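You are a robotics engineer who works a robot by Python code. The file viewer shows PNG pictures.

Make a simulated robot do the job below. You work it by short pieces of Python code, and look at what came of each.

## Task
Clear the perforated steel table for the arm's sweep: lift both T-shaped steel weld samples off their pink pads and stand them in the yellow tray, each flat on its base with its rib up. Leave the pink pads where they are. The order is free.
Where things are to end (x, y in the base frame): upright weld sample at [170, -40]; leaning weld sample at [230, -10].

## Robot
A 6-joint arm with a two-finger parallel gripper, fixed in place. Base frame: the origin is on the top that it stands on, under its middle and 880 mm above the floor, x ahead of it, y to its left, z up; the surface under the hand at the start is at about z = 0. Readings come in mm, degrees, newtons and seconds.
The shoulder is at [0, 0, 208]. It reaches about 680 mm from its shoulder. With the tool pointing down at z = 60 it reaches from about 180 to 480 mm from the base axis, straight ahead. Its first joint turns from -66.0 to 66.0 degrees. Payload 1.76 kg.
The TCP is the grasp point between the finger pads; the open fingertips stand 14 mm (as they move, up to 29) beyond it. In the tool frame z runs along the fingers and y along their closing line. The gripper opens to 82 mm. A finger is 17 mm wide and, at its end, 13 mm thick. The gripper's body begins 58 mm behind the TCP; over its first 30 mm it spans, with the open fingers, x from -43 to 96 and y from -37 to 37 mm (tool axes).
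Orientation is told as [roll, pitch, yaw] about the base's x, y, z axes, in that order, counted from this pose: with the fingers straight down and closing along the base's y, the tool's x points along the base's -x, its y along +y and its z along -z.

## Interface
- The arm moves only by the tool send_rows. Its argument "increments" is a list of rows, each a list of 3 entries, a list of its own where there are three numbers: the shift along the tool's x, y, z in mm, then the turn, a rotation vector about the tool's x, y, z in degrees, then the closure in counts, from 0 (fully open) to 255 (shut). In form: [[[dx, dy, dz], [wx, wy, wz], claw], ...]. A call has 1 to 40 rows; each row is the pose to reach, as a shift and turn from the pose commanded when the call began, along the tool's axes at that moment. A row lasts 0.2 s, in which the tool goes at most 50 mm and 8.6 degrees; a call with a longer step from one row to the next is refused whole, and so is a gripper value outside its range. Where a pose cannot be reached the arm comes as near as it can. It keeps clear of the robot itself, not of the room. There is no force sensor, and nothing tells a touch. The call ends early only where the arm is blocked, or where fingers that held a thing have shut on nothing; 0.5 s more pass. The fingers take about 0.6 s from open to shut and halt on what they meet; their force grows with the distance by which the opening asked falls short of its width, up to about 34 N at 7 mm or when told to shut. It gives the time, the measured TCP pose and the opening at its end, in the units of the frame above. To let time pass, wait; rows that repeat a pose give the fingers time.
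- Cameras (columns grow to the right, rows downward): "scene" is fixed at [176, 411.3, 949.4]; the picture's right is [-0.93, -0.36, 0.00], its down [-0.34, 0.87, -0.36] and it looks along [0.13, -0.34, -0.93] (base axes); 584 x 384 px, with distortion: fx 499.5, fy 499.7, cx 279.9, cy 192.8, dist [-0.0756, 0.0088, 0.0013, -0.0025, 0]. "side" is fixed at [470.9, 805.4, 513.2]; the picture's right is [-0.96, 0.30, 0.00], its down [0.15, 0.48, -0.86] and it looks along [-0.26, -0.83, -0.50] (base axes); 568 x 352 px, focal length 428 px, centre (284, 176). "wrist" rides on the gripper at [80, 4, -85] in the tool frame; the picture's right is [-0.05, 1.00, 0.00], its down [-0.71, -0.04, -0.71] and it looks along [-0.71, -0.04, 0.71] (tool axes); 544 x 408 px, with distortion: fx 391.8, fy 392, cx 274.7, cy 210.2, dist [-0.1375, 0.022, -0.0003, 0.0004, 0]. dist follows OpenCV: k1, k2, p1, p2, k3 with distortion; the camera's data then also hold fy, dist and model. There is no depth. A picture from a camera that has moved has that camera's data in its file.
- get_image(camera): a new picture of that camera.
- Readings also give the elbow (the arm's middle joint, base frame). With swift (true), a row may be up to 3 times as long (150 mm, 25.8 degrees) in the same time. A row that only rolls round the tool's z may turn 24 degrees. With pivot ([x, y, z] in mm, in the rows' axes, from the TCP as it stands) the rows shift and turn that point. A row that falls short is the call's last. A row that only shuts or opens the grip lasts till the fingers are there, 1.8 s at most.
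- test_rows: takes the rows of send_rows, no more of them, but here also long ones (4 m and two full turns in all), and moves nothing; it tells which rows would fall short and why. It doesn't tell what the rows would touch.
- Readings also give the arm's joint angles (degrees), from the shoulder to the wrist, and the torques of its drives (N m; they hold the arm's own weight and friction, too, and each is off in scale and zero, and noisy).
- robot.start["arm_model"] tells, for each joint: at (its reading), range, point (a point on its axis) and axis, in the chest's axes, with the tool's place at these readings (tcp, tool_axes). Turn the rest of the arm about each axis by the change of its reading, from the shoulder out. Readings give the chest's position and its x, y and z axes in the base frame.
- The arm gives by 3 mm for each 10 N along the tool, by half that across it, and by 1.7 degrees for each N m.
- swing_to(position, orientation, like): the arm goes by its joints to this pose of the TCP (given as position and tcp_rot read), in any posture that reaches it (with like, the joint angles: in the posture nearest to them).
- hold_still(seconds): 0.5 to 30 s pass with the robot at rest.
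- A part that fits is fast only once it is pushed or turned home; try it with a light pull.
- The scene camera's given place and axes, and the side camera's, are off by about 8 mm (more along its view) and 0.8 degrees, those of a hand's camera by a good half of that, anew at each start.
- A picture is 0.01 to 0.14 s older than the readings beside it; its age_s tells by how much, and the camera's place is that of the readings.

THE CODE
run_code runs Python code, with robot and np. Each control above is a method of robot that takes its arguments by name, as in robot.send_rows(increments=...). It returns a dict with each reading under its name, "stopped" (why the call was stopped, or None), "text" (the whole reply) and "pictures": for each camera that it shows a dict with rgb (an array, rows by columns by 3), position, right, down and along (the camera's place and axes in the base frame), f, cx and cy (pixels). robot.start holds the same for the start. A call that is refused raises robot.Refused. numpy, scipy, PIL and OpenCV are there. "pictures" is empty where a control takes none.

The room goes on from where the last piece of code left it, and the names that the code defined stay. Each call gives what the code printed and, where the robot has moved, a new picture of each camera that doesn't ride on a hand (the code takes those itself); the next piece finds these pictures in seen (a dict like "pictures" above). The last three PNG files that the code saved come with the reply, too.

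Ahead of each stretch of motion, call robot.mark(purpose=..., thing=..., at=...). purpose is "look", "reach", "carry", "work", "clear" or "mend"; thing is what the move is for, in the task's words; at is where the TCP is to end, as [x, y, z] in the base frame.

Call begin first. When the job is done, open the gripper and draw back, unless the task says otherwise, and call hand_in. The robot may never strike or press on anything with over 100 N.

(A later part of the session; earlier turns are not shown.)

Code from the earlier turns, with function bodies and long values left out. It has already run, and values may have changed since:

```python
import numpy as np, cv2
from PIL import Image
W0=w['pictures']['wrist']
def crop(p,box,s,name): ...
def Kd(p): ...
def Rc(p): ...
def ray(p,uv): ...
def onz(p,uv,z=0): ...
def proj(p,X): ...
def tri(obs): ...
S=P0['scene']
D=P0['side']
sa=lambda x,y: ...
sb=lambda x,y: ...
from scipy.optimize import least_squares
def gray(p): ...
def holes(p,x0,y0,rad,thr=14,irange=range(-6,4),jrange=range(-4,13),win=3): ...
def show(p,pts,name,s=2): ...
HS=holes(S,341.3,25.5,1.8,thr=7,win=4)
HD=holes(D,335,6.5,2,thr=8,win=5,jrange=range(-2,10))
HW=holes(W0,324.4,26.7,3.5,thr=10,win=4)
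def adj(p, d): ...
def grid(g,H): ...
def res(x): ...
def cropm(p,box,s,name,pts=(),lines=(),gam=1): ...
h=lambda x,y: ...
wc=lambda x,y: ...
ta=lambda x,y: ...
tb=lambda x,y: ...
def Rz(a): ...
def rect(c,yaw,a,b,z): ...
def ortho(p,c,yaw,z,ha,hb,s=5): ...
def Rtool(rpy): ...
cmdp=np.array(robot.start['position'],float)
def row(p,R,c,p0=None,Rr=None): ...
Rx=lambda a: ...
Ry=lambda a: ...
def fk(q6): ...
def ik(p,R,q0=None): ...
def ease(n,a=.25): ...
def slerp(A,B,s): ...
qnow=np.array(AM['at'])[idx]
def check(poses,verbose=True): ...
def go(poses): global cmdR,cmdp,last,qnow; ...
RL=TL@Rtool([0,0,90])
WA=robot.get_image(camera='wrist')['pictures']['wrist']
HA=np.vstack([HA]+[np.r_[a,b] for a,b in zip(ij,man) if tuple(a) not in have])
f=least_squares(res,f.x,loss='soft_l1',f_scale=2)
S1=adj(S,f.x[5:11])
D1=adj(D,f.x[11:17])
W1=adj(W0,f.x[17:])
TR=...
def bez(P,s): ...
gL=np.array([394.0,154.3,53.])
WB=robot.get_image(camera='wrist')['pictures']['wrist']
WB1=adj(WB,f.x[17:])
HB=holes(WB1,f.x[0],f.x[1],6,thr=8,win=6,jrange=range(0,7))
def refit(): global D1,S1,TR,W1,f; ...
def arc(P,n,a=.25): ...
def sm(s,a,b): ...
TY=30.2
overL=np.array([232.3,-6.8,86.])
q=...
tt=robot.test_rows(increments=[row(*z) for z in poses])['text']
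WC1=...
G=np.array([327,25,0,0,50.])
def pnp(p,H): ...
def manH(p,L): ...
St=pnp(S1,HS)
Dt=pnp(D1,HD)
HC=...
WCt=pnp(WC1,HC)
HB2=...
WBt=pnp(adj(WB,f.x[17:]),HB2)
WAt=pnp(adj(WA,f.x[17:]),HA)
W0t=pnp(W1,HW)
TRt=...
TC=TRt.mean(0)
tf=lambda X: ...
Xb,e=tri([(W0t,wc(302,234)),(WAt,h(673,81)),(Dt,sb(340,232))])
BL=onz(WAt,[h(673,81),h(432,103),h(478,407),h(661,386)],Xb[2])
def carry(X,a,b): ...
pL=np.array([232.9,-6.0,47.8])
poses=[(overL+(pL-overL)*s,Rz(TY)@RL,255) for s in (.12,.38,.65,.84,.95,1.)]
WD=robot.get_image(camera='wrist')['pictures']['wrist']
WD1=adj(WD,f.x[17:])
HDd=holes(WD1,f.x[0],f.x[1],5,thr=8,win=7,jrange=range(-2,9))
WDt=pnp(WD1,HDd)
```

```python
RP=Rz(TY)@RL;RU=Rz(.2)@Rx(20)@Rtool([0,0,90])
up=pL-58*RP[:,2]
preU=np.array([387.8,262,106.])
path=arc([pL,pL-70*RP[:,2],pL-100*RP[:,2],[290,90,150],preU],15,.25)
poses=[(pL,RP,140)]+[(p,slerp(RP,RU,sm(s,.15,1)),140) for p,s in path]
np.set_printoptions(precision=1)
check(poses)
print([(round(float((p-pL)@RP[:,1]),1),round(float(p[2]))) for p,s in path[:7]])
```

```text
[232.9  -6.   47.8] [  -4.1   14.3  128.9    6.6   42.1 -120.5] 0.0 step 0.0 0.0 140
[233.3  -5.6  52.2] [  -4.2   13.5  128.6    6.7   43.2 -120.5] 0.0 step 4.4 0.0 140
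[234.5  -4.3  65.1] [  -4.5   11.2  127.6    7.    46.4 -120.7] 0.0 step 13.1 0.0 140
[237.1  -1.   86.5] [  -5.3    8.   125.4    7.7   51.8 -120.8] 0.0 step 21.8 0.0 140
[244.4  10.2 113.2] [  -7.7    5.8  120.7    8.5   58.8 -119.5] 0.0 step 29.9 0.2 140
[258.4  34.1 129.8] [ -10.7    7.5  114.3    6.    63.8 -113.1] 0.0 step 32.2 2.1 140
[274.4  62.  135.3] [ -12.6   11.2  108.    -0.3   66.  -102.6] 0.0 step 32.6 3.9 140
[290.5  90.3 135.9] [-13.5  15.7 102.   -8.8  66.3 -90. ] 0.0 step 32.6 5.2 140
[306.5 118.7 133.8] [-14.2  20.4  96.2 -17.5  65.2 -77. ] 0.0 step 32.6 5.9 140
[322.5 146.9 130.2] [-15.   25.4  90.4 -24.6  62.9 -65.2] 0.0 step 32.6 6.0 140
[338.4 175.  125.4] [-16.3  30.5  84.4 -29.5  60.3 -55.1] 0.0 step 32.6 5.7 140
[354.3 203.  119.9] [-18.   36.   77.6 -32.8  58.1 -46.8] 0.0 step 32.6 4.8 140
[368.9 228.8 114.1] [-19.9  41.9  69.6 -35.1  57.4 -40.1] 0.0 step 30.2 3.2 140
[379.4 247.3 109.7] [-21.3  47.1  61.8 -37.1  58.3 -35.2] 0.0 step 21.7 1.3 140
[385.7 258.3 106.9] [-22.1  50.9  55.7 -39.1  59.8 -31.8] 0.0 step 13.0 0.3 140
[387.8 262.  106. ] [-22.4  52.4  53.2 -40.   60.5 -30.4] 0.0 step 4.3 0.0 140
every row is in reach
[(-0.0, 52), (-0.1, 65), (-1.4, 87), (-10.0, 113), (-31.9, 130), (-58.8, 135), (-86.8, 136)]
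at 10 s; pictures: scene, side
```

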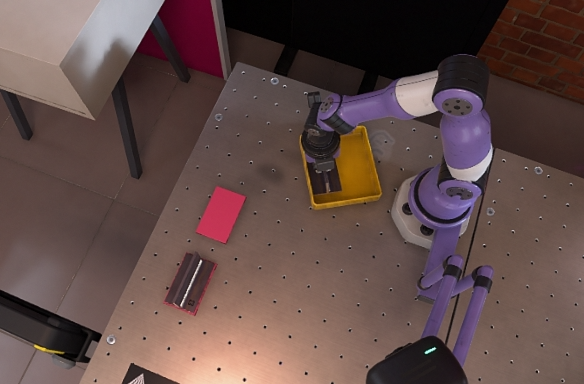

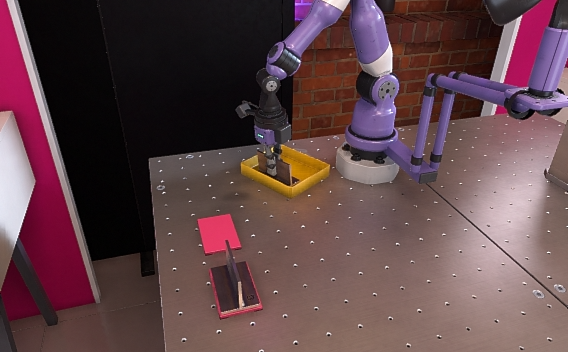

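```python
robot.mark(purpose='clear',thing='leaning weld sample',at=[float(v) for v in pL])
r=go([(pL,RP,185)])
if r['width']>17:
    robot.mark(purpose='reach',thing='upright weld sample',at=[387.7,296.5,52])
    go([(p,slerp(RP,RU,sm(s,.15,1)),int(185-40*sm(s,.25,.8))) for p,s in path])
    WE=robot.get_image(camera='wrist')['pictures']['wrist'];WE1=adj(WE,f.x[17:])
    cropm(WE1,(0,0,544,408),2,'c.png',[[387.9,253.1,62],[387.6,351.9,62],[358.2,353,7.9],[418,352,7.9]])
```

```text
time: 11.0
position: [233.2, -3.8, 49.3]
tcp_rot: [7.1, 1.9, 120.3]
width: 22.7
joint angles: [-4.2, 14.3, 0.0, 128.8, 6.5, 42.4, -120.1]
joint torques: [0.47, -5.22, 0.04, -2.23, 0.1, 0.0, 0.11]
elbow: [84.2, 5.3, 422.8]
joints allow a turn about the tool's z of: [290.0, -50.0]
chest position: [-0.0, 0.8, 208.2]
chest axes: [[1.0, 0.0, 0.0], [0.0, 1.0, 0.0], [0.0, 0.0, 1.0]]
stopped None cmd [232.9  -6.   47.8] [  7.    2.  120.4]
time: 14.5
position: [388.6, 262.0, 106.7]
tcp_rot: [-0.1, -19.9, 90.4]
width: 35.6
joint angles: [-22.4, 52.9, 0.0, 52.4, -40.5, 60.8, -30.1]
joint torques: [0.74, -10.19, -0.02, -3.97, -0.36, -0.41, 0.12]
elbow: [183.2, 73.9, 328.5]
joints allow a turn about the tool's z of: [200.0, -140.0]
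chest position: [-0.0, 0.8, 208.2]
chest axes: [[1.0, 0.0, 0.0], [0.0, 1.0, 0.0], [0.0, 0.0, 1.0]]
stopped None cmd [387.8 262.  106. ] [  0.  -20.   90.2]
at 14 s; pictures: scene, side, c.png
```

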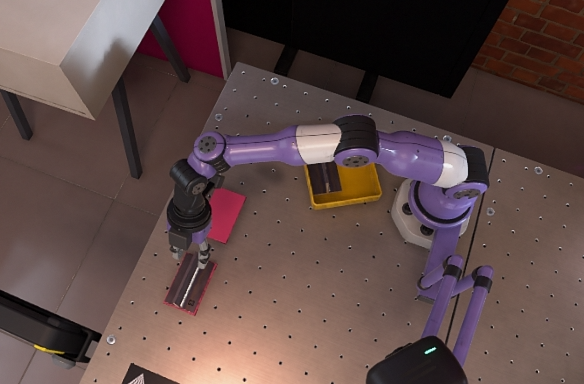

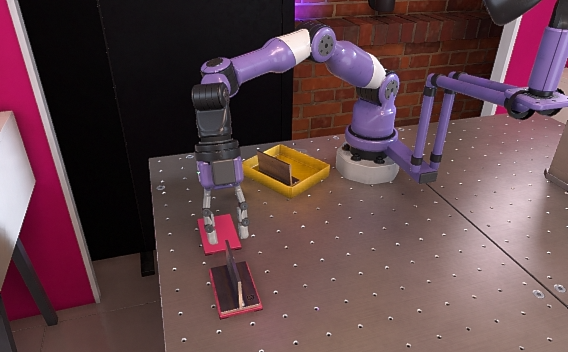

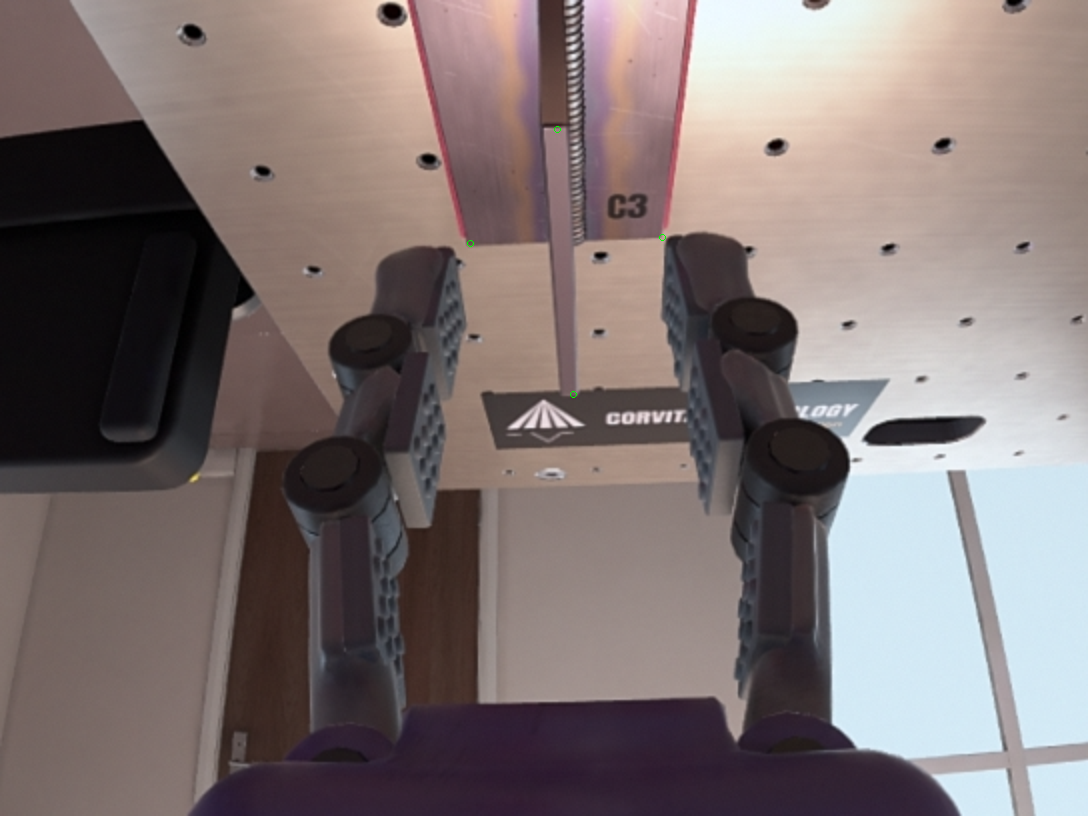

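```python
seenE=seen
gU=np.array([387.9,296.5,51.5])
poses=[(bez([cmdp,gU-32*RU[:,2],gU],s),RU,int(145+30*s)) for s in ease(7,.35)]+[(gU,RU,255)]
tt=robot.test_rows(increments=[row(*z) for z in poses])['text'];print(tt)
if 'every row' in tt:
    robot.mark(purpose='reach',thing='upright weld sample',at=[float(v) for v in gU])
    go(poses)
    WF=robot.get_image(camera='wrist')['pictures']['wrist'];WF1=adj(WF,f.x[17:])
    cropm(WF1,(0,0,544,408),2,'c.png',[[387.9,253.1,62],[387.6,351.9,62],[358.2,353,7.9],[418,352,7.9]])
    s2=dict(St);s2['rgb']=robot.get_image(camera='scene')['pictures']['scene']['rgb']
    Image.fromarray(ortho(s2,TC,TY,7.3,90,100,4)).save('a.png')
```

```text
every row is in reach
time: 16.7
position: [387.1, 296.4, 51.4]
tcp_rot: [0.3, -19.8, 90.1]
width: 4.7
joint angles: [-27.0, 62.4, 0.0, 47.4, -33.6, 56.5, -32.7]
joint torques: [0.73, -11.18, -0.25, -3.58, -0.16, -0.52, 0.06]
elbow: [190.8, 98.8, 293.8]
joints allow a turn about the tool's z of: [200.0, -140.0]
chest position: [-0.0, 0.8, 208.2]
chest axes: [[1.0, 0.0, 0.0], [0.0, 1.0, 0.0], [0.0, 0.0, 1.0]]
stopped None cmd [387.9 296.5  51.5] [  0.  -20.   90.2]
at 17 s; pictures: scene, side, c.png, a.png
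```

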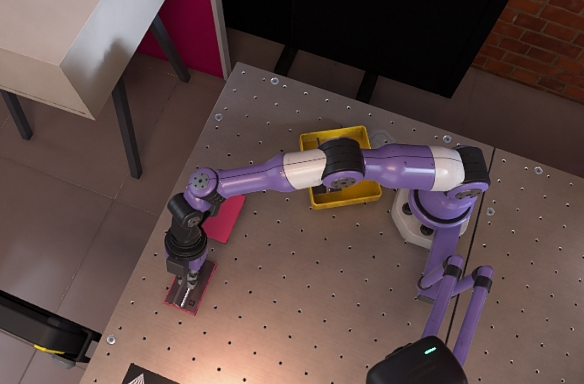

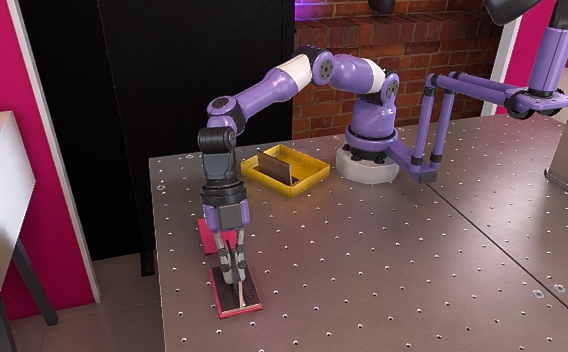

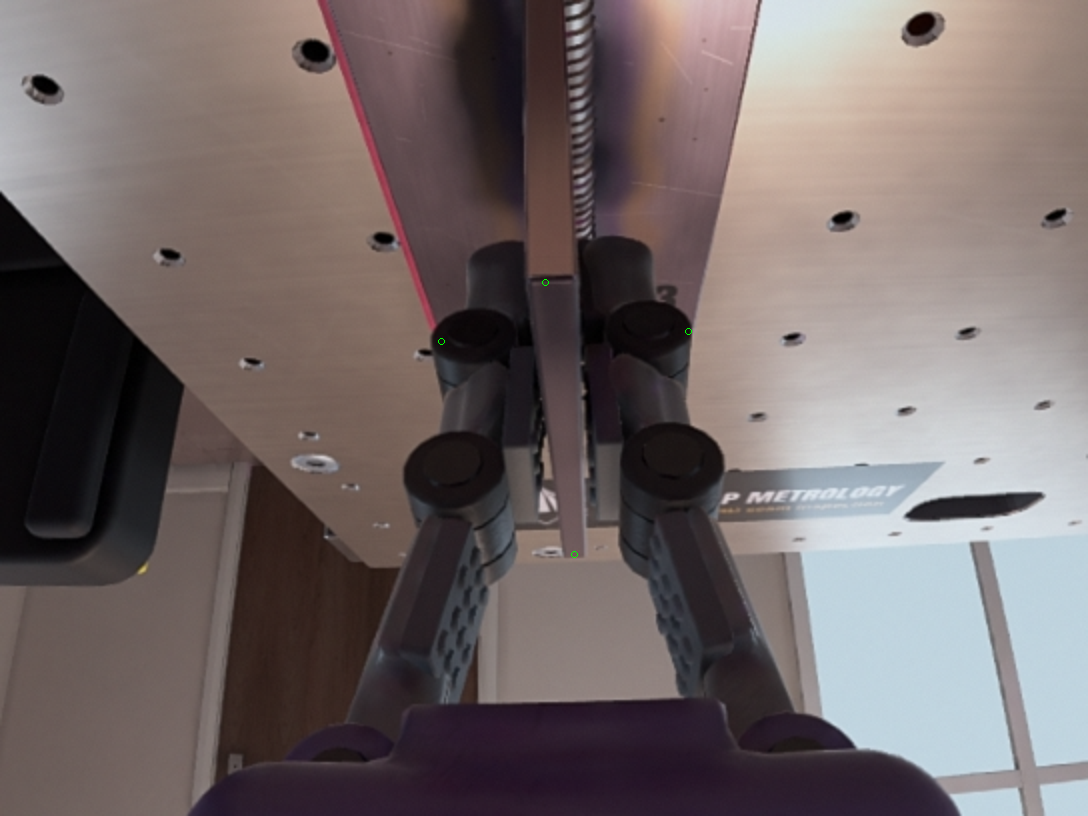

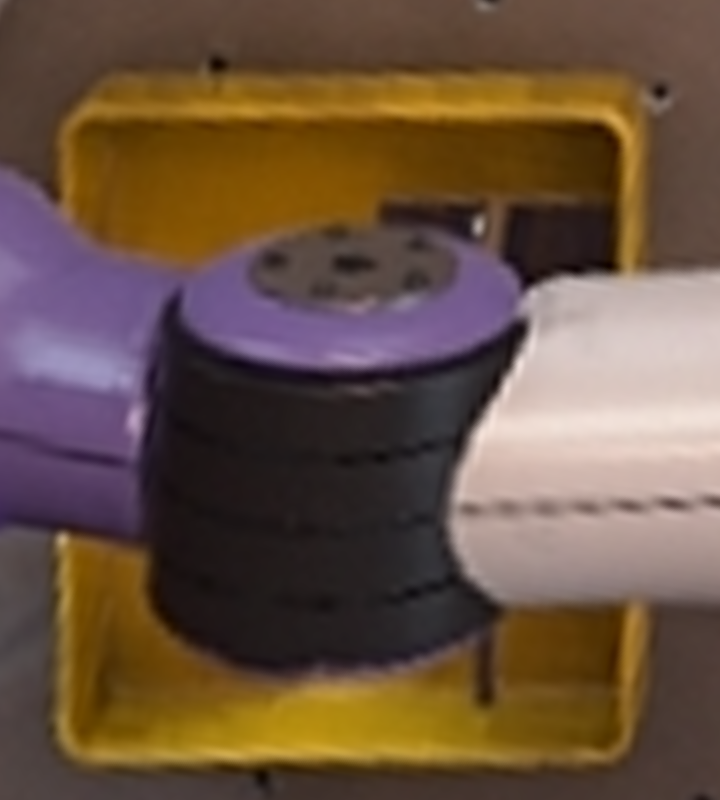

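```python
RUp=Rz(TY)@Rx(20)@Rtool([0,0,90])
overU=np.array([174.8,-45.2,86.])
path=arc([gU,gU+[0,0,60],[365,255,150],[215,10,175],overU+[0,0,95],overU],18,.28)
poses=[(p,slerp(RU,RUp,sm(s,.08,.85)),255) for p,s in path]
q=qnow;cl=[]
ribL=np.array([[41,b,61] for b in np.linspace(-50,50,21)])@Rz(TY).T+[TC[0],TC[1],0]
for p,R,c in poses:
    q,e=ik(p,R,q);assert e<.1
    M=R@RU.T;loc=(ribL-p)@M+gU-[387.5,302.5,33]
    d=np.linalg.norm(np.maximum(np.abs(loc)-[30,50,29],0),axis=1).min();cl.append(d);print(p,q,round(d))
tt=robot.test_rows(increments=[row(*z) for z in poses])['text'];print(tt)
if 'every row' in tt and min(cl)>22:
    robot.mark(purpose='carry',thing='upright weld sample',at=[174.8,-45.2,48])
    go(poses)
    WG=robot.get_image(camera='wrist')['pictures']['wrist'];WG1=adj(WG,f.x[17:])
    cropm(WG1,(0,0,544,408),2,'c.png')
```

```text
[387.9 296.4  55.3] [-27.   61.8  47.8 -33.6  56.5 -32.7] 260
[387.2 295.2  66.3] [-26.8  60.5  47.6 -35.   57.8 -31.3] 258
[383.5 288.9  83.4] [-26.2  56.7  50.6 -36.1  58.5 -30.8] 251
[374.2 273.2 101.7] [-24.9  49.7  59.1 -35.5  57.6 -33.2] 233
[359.1 248.  117.7] [-22.5  41.2  70.1 -35.2  56.2 -37.9] 204
[340.8 217.8 130.3] [-19.   33.3  80.4 -36.   55.7 -43.8] 170
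[321.9 186.9 139.7] [-14.9  26.6  88.9 -37.7  56.3 -50.4] 137
[302.6 155.6 147. ] [-10.2  20.8  96.  -39.8  57.8 -57.5] 106
[283.1 124.  152.5] [ -4.9  15.7 102.  -41.9  60.  -65.3] 80
[263.4  92.4 156.3] [  1.   11.  107.4 -43.6  62.7 -73.7] 60
[243.5  60.7 158.2] [  7.5   6.9 112.3 -44.2  65.7 -83. ] 50
[223.4  29.1 157.5] [ 14.5   3.2 116.8 -43.   68.4 -93.6] 49
[203.4  -2.1 152.1] [  21.8    0.3  121.3  -38.9   70.3 -106.3] 44
[186.7 -27.6 138.9] [  27.7   -0.9  125.5  -31.6   69.7 -119.5] 39
[177.8 -40.8 118.7] [  30.2    0.6  128.9  -24.6   66.1 -129.2] 39
[175.3 -44.5 100.8] [  30.6    3.1  130.9  -20.9   62.  -133.7] 42
[174.8 -45.2  89.7] [  30.4    5.   131.8  -19.2   59.4 -135.4] 43
[174.8 -45.2  86. ] [  30.3    5.7  132.1  -18.8   58.4 -135.9] 43
every row is in reach
time: 20.8
position: [173.6, -44.0, 84.9]
tcp_rot: [0.1, -20.0, 120.2]
width: 4.7
joint angles: [30.1, 5.6, 0.0, 132.3, -18.6, 58.4, -135.8]
joint torques: [0.64, -4.81, -0.11, -3.04, -0.54, 0.63, 0.05]
elbow: [42.7, -23.3, 436.6]
joints allow a turn about the tool's z of: [300.0, -30.0]
chest position: [-0.0, 0.8, 208.2]
chest axes: [[1.0, 0.0, 0.0], [0.0, 1.0, 0.0], [0.0, 0.0, 1.0]]
stopped None cmd [174.8 -45.2  86. ] [  0.  -20.  120.2]
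at 21 s; pictures: scene, side, c.png
```

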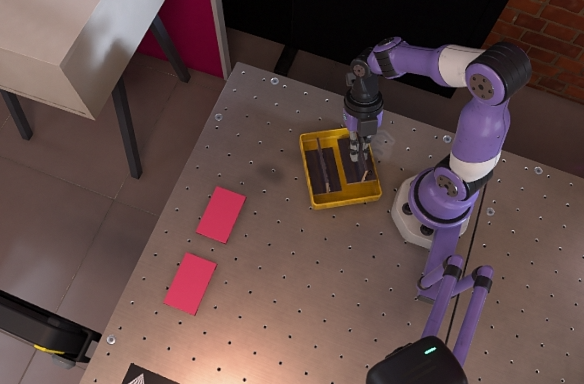

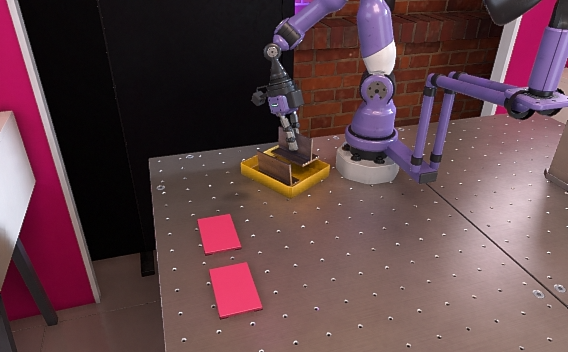

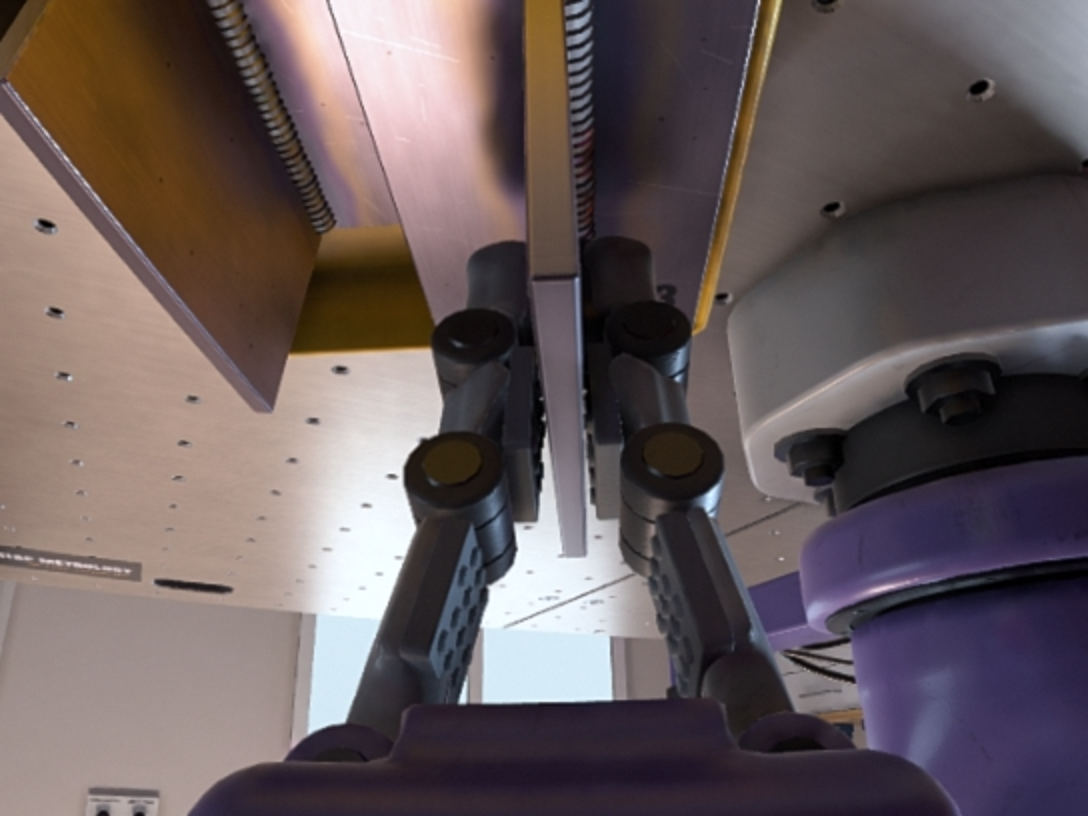

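```python
WGt=pnp(WG1,manH(WG1,[(45,226),(55,313),(64,376),(70,424),(192,399),(184,443),(340,370),(313,421),(292,460),(392,476),(980,89),(833,209),(723,298)]))
WFt=pnp(WF1,manH(WF1,[(43,88),(314,55),(923,28),(169,257),(383,241),(843,220),(1056,218),(251,364),(793,339),(968,332),(309,435),(757,416),(906,411),(1044,405)]))
BU=onz(WFt,[h(329,1),h(436,320),h(759,1),h(693,322)],10.2);print(BU)
print('U base now',tf(carry(BU,WFt,WGt)))
print('rim',tf(onz(WGt,[h(776,3),h(703,318)],28.5)))
s2=dict(St);s2['rgb']=seen['scene']['rgb']
Image.fromarray(np.hstack([ortho(s2,TC,TY,7.3,90,100,4),ortho(s2,TC,TY,43.5,90,100,4)])).save('a.png')
```

```text
pnp 13 [1.  0.5 1.3] [-0.1  0.2  0. ] 0.197863499486064
pnp 14 [1.3 0.2 1.1] [-0.2  0.2 -0.1] 0.23138749550535495
[[418.3 258.1  10.2]
 [417.9 342.   10.2]
 [358.2 262.2  10.2]
 [358.4 347.9  10.2]]
U base now [[ -0.8 -42.3  44.3]
 [ -0.9  41.5  44.4]
 [-60.9 -38.   44.2]
 [-60.4  47.7  44.4]]
rim [[-68.3 -25.9  28.5]
 [-67.5  71.7  28.5]]
at 21 s; pictures: a.png
```

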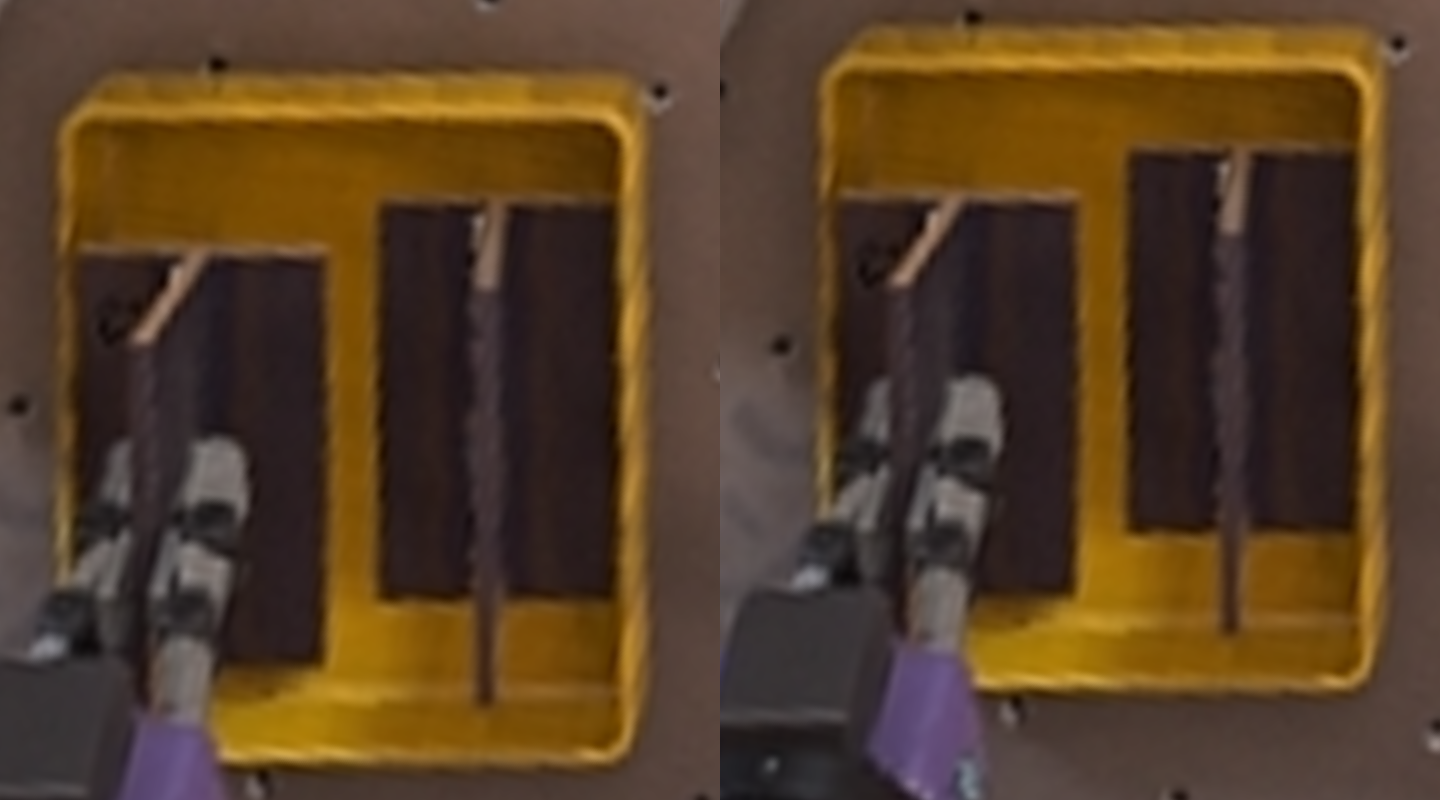

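```python
pU=np.array([174.0,-45.4,47.2])
poses=[(overU+(pU-overU)*s,RUp,255) for s in (.12,.38,.65,.84,.95,1.)]
tt=robot.test_rows(increments=[row(*z) for z in poses])['text'];print(tt)
if 'every row' in tt:
    robot.mark(purpose='carry',thing='upright weld sample',at=[float(v) for v in pU])
    go(poses)
    WH=robot.get_image(camera='wrist')['pictures']['wrist'];WH1=adj(WH,f.x[17:])
    WHt=dict(WH1);WHt['position']=WH1['position']+WGt['position']-WG1['position']
    WHt['right'],WHt['down'],WHt['along']=Rc(WGt)@Rc(WG1).T@Rc(WH1)
    print('U base now',tf(carry(BU,WFt,WHt)))
    cropm(WH1,(0,0,544,408),2,'c.png')
```

```text
every row is in reach
time: 22.1
position: [174.3, -46.0, 48.9]
tcp_rot: [0.2, -20.0, 120.2]
width: 4.7
joint angles: [29.6, 13.1, 0.0, 134.2, -15.1, 49.3, -139.8]
joint torques: [0.44, -4.29, -0.12, -1.4, -0.13, 0.03, 0.02]
elbow: [62.3, -37.1, 427.8]
joints allow a turn about the tool's z of: [310.0, -30.0]
chest position: [-0.0, 0.8, 208.2]
chest axes: [[1.0, 0.0, 0.0], [0.0, 1.0, 0.0], [0.0, 0.0, 1.0]]
stopped None cmd [174.  -45.4  47.2] [  0.  -20.  120.2]
U base now [[ -1.2 -41.8   7.5]
 [ -1.2  42.    7.6]
 [-61.3 -37.4   7.4]
 [-60.7  48.3   7.6]]
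at 22 s; pictures: scene, side, c.png
```

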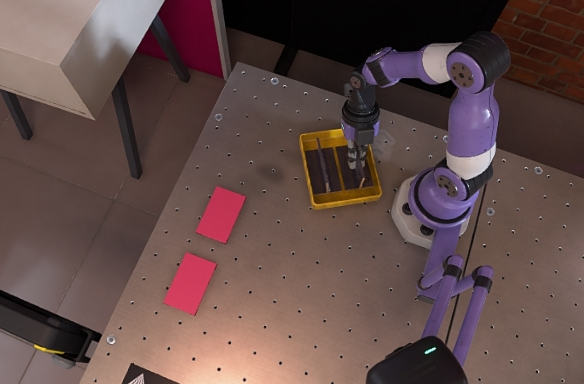

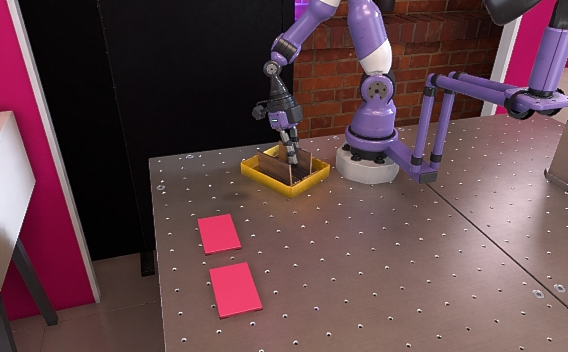

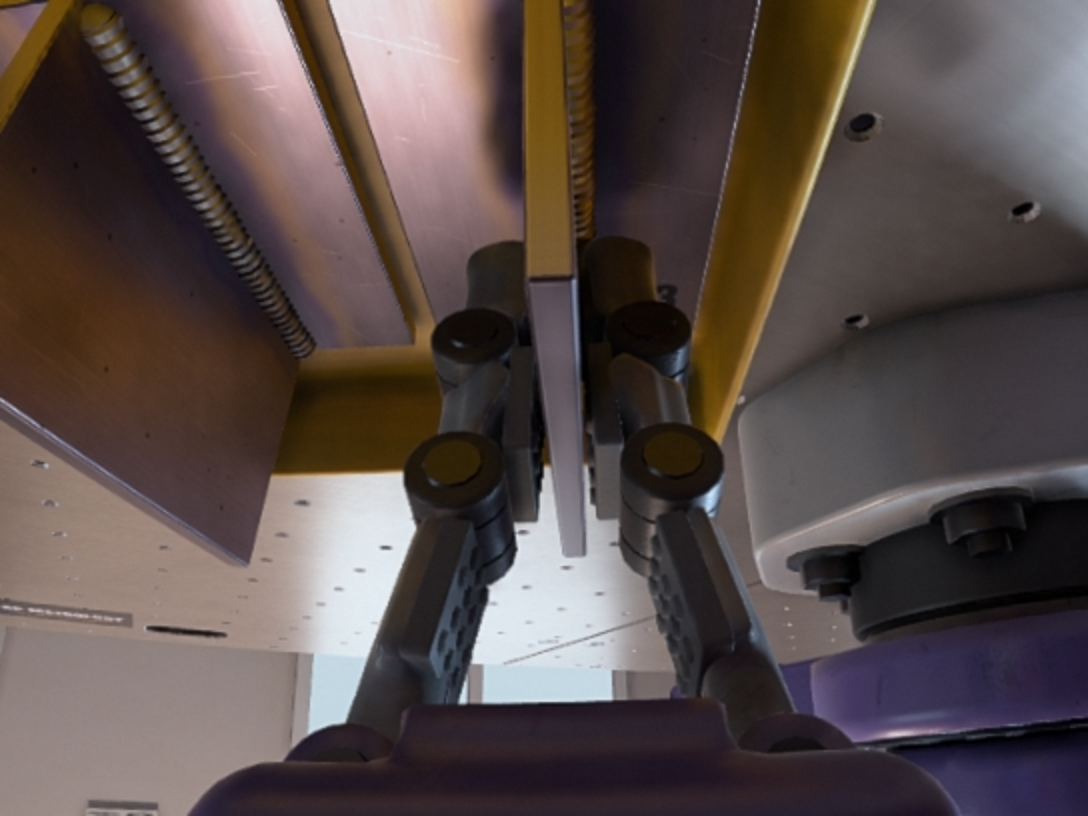

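```python
end=pU-140*RUp[:,2]
poses=[(pU,RUp,180)]+[(pU+(end-pU)*s,RUp,int(180*(1-sm(s,.4,.9)))) for s in ease(8,.3)]
tt=robot.test_rows(increments=[row(*z) for z in poses])['text'];print(tt)
if 'every row' in tt:
    robot.mark(purpose='clear',thing='upright weld sample',at=[float(v) for v in end])
    go(poses)
    s2=dict(St);s2['rgb']=robot.get_image(camera='scene')['pictures']['scene']['rgb']
    d2=dict(Dt);d2['rgb']=robot.get_image(camera='side')['pictures']['side']['rgb']
    Image.fromarray(np.hstack([ortho(s2,TC,TY,7.3,90,100,4),ortho(St,TC,TY,7.3,90,100,4)])).save('a.png')
    cropm(d2,(230,120,345,210),8,'b.png')
    Image.fromarray(np.hstack([ortho(s2,(388,228),0,6,70,150,3),ortho(St,(388,228),0,6,70,150,3)])).save('c.png')
    print(np.array([[34.3,0,0],[-31.1,2,0]])@Rz(TY).T+TC)
```

```text
every row is in reach
time: 24.9
position: [197.8, -86.8, 181.2]
tcp_rot: [-0.1, -19.9, 120.3]
width: 81.6
joint angles: [40.4, 5.5, 0.0, 108.6, -50.6, 81.4, -111.4]
joint torques: [0.67, -4.92, -0.25, -3.18, -0.35, 0.2, 0.1]
elbow: [38.7, -31.8, 438.9]
joints allow a turn about the tool's z of: [280.0, -60.0]
chest position: [-0.0, 0.8, 208.2]
chest axes: [[1.0, 0.0, 0.0], [0.0, 1.0, 0.0], [0.0, 0.0, 1.0]]
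stopped None cmd [198.1 -86.8 178.8] [  0.  -20.  120.2]
[[229.8  -8.3  28.3]
 [172.3 -39.5  28.3]]
at 25 s; pictures: scene, side, a.png, b.png, c.png
```

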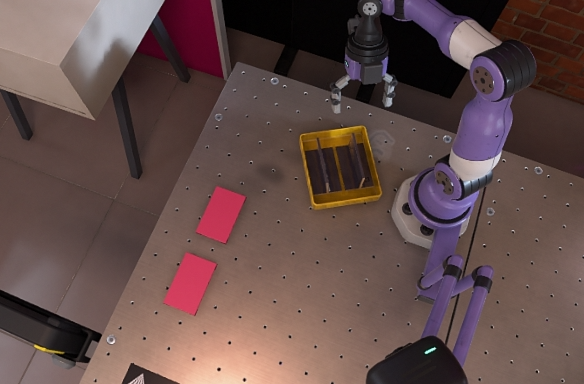

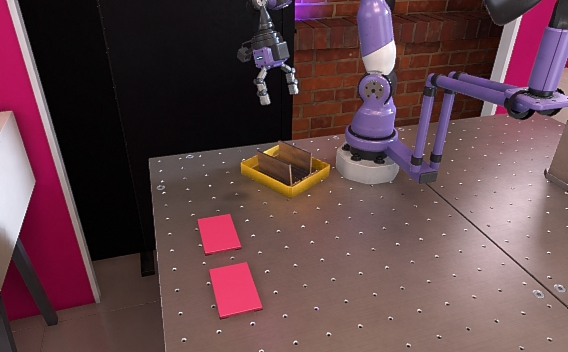

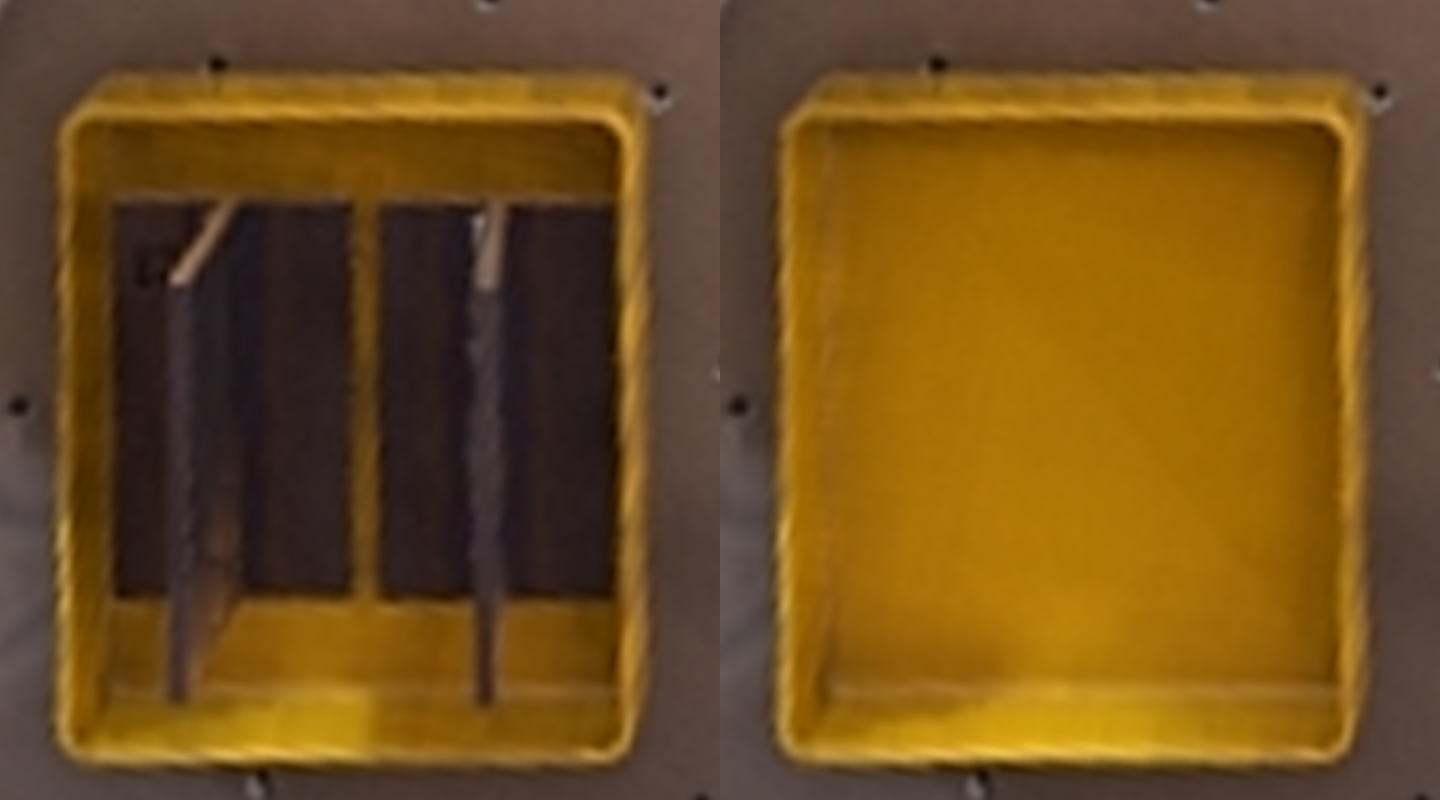

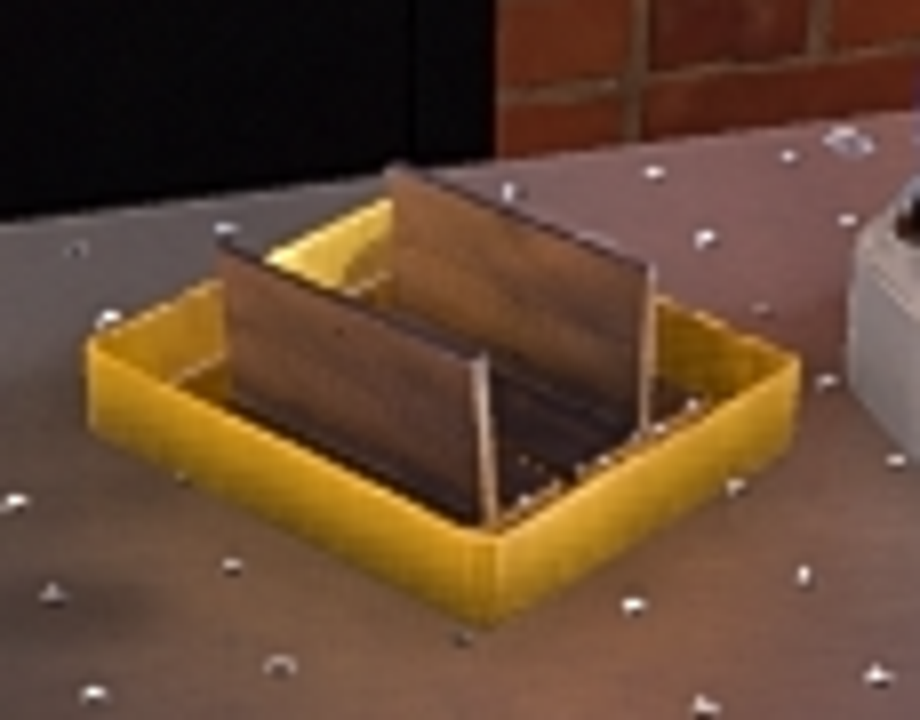

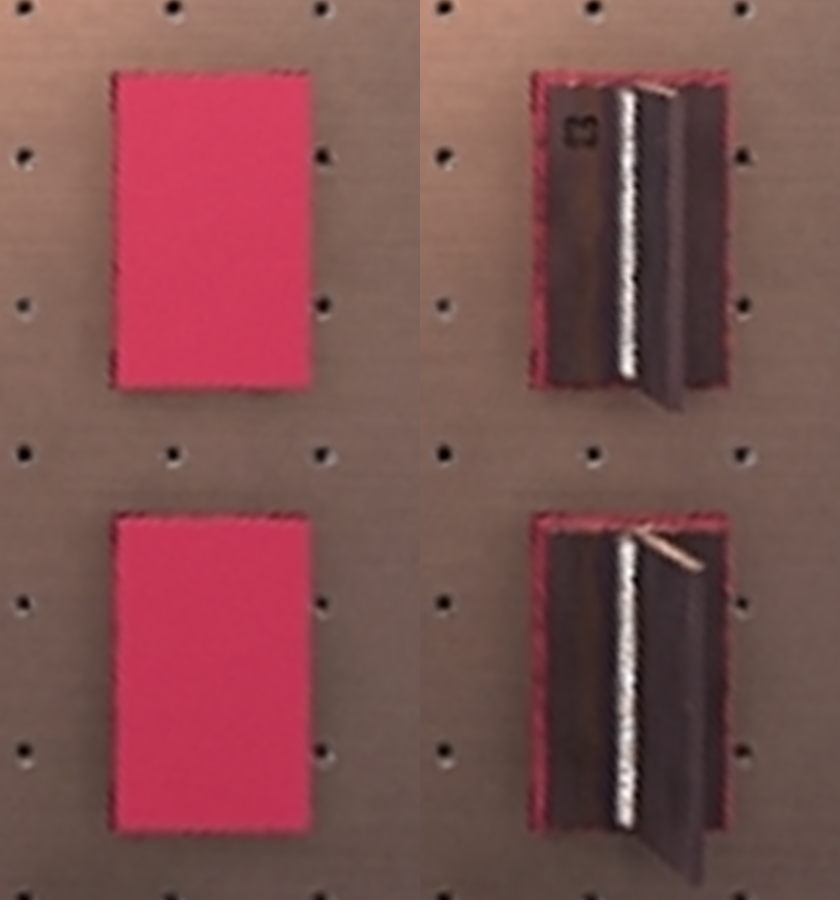

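Request:
hand_in()

```text
Handed in.
```

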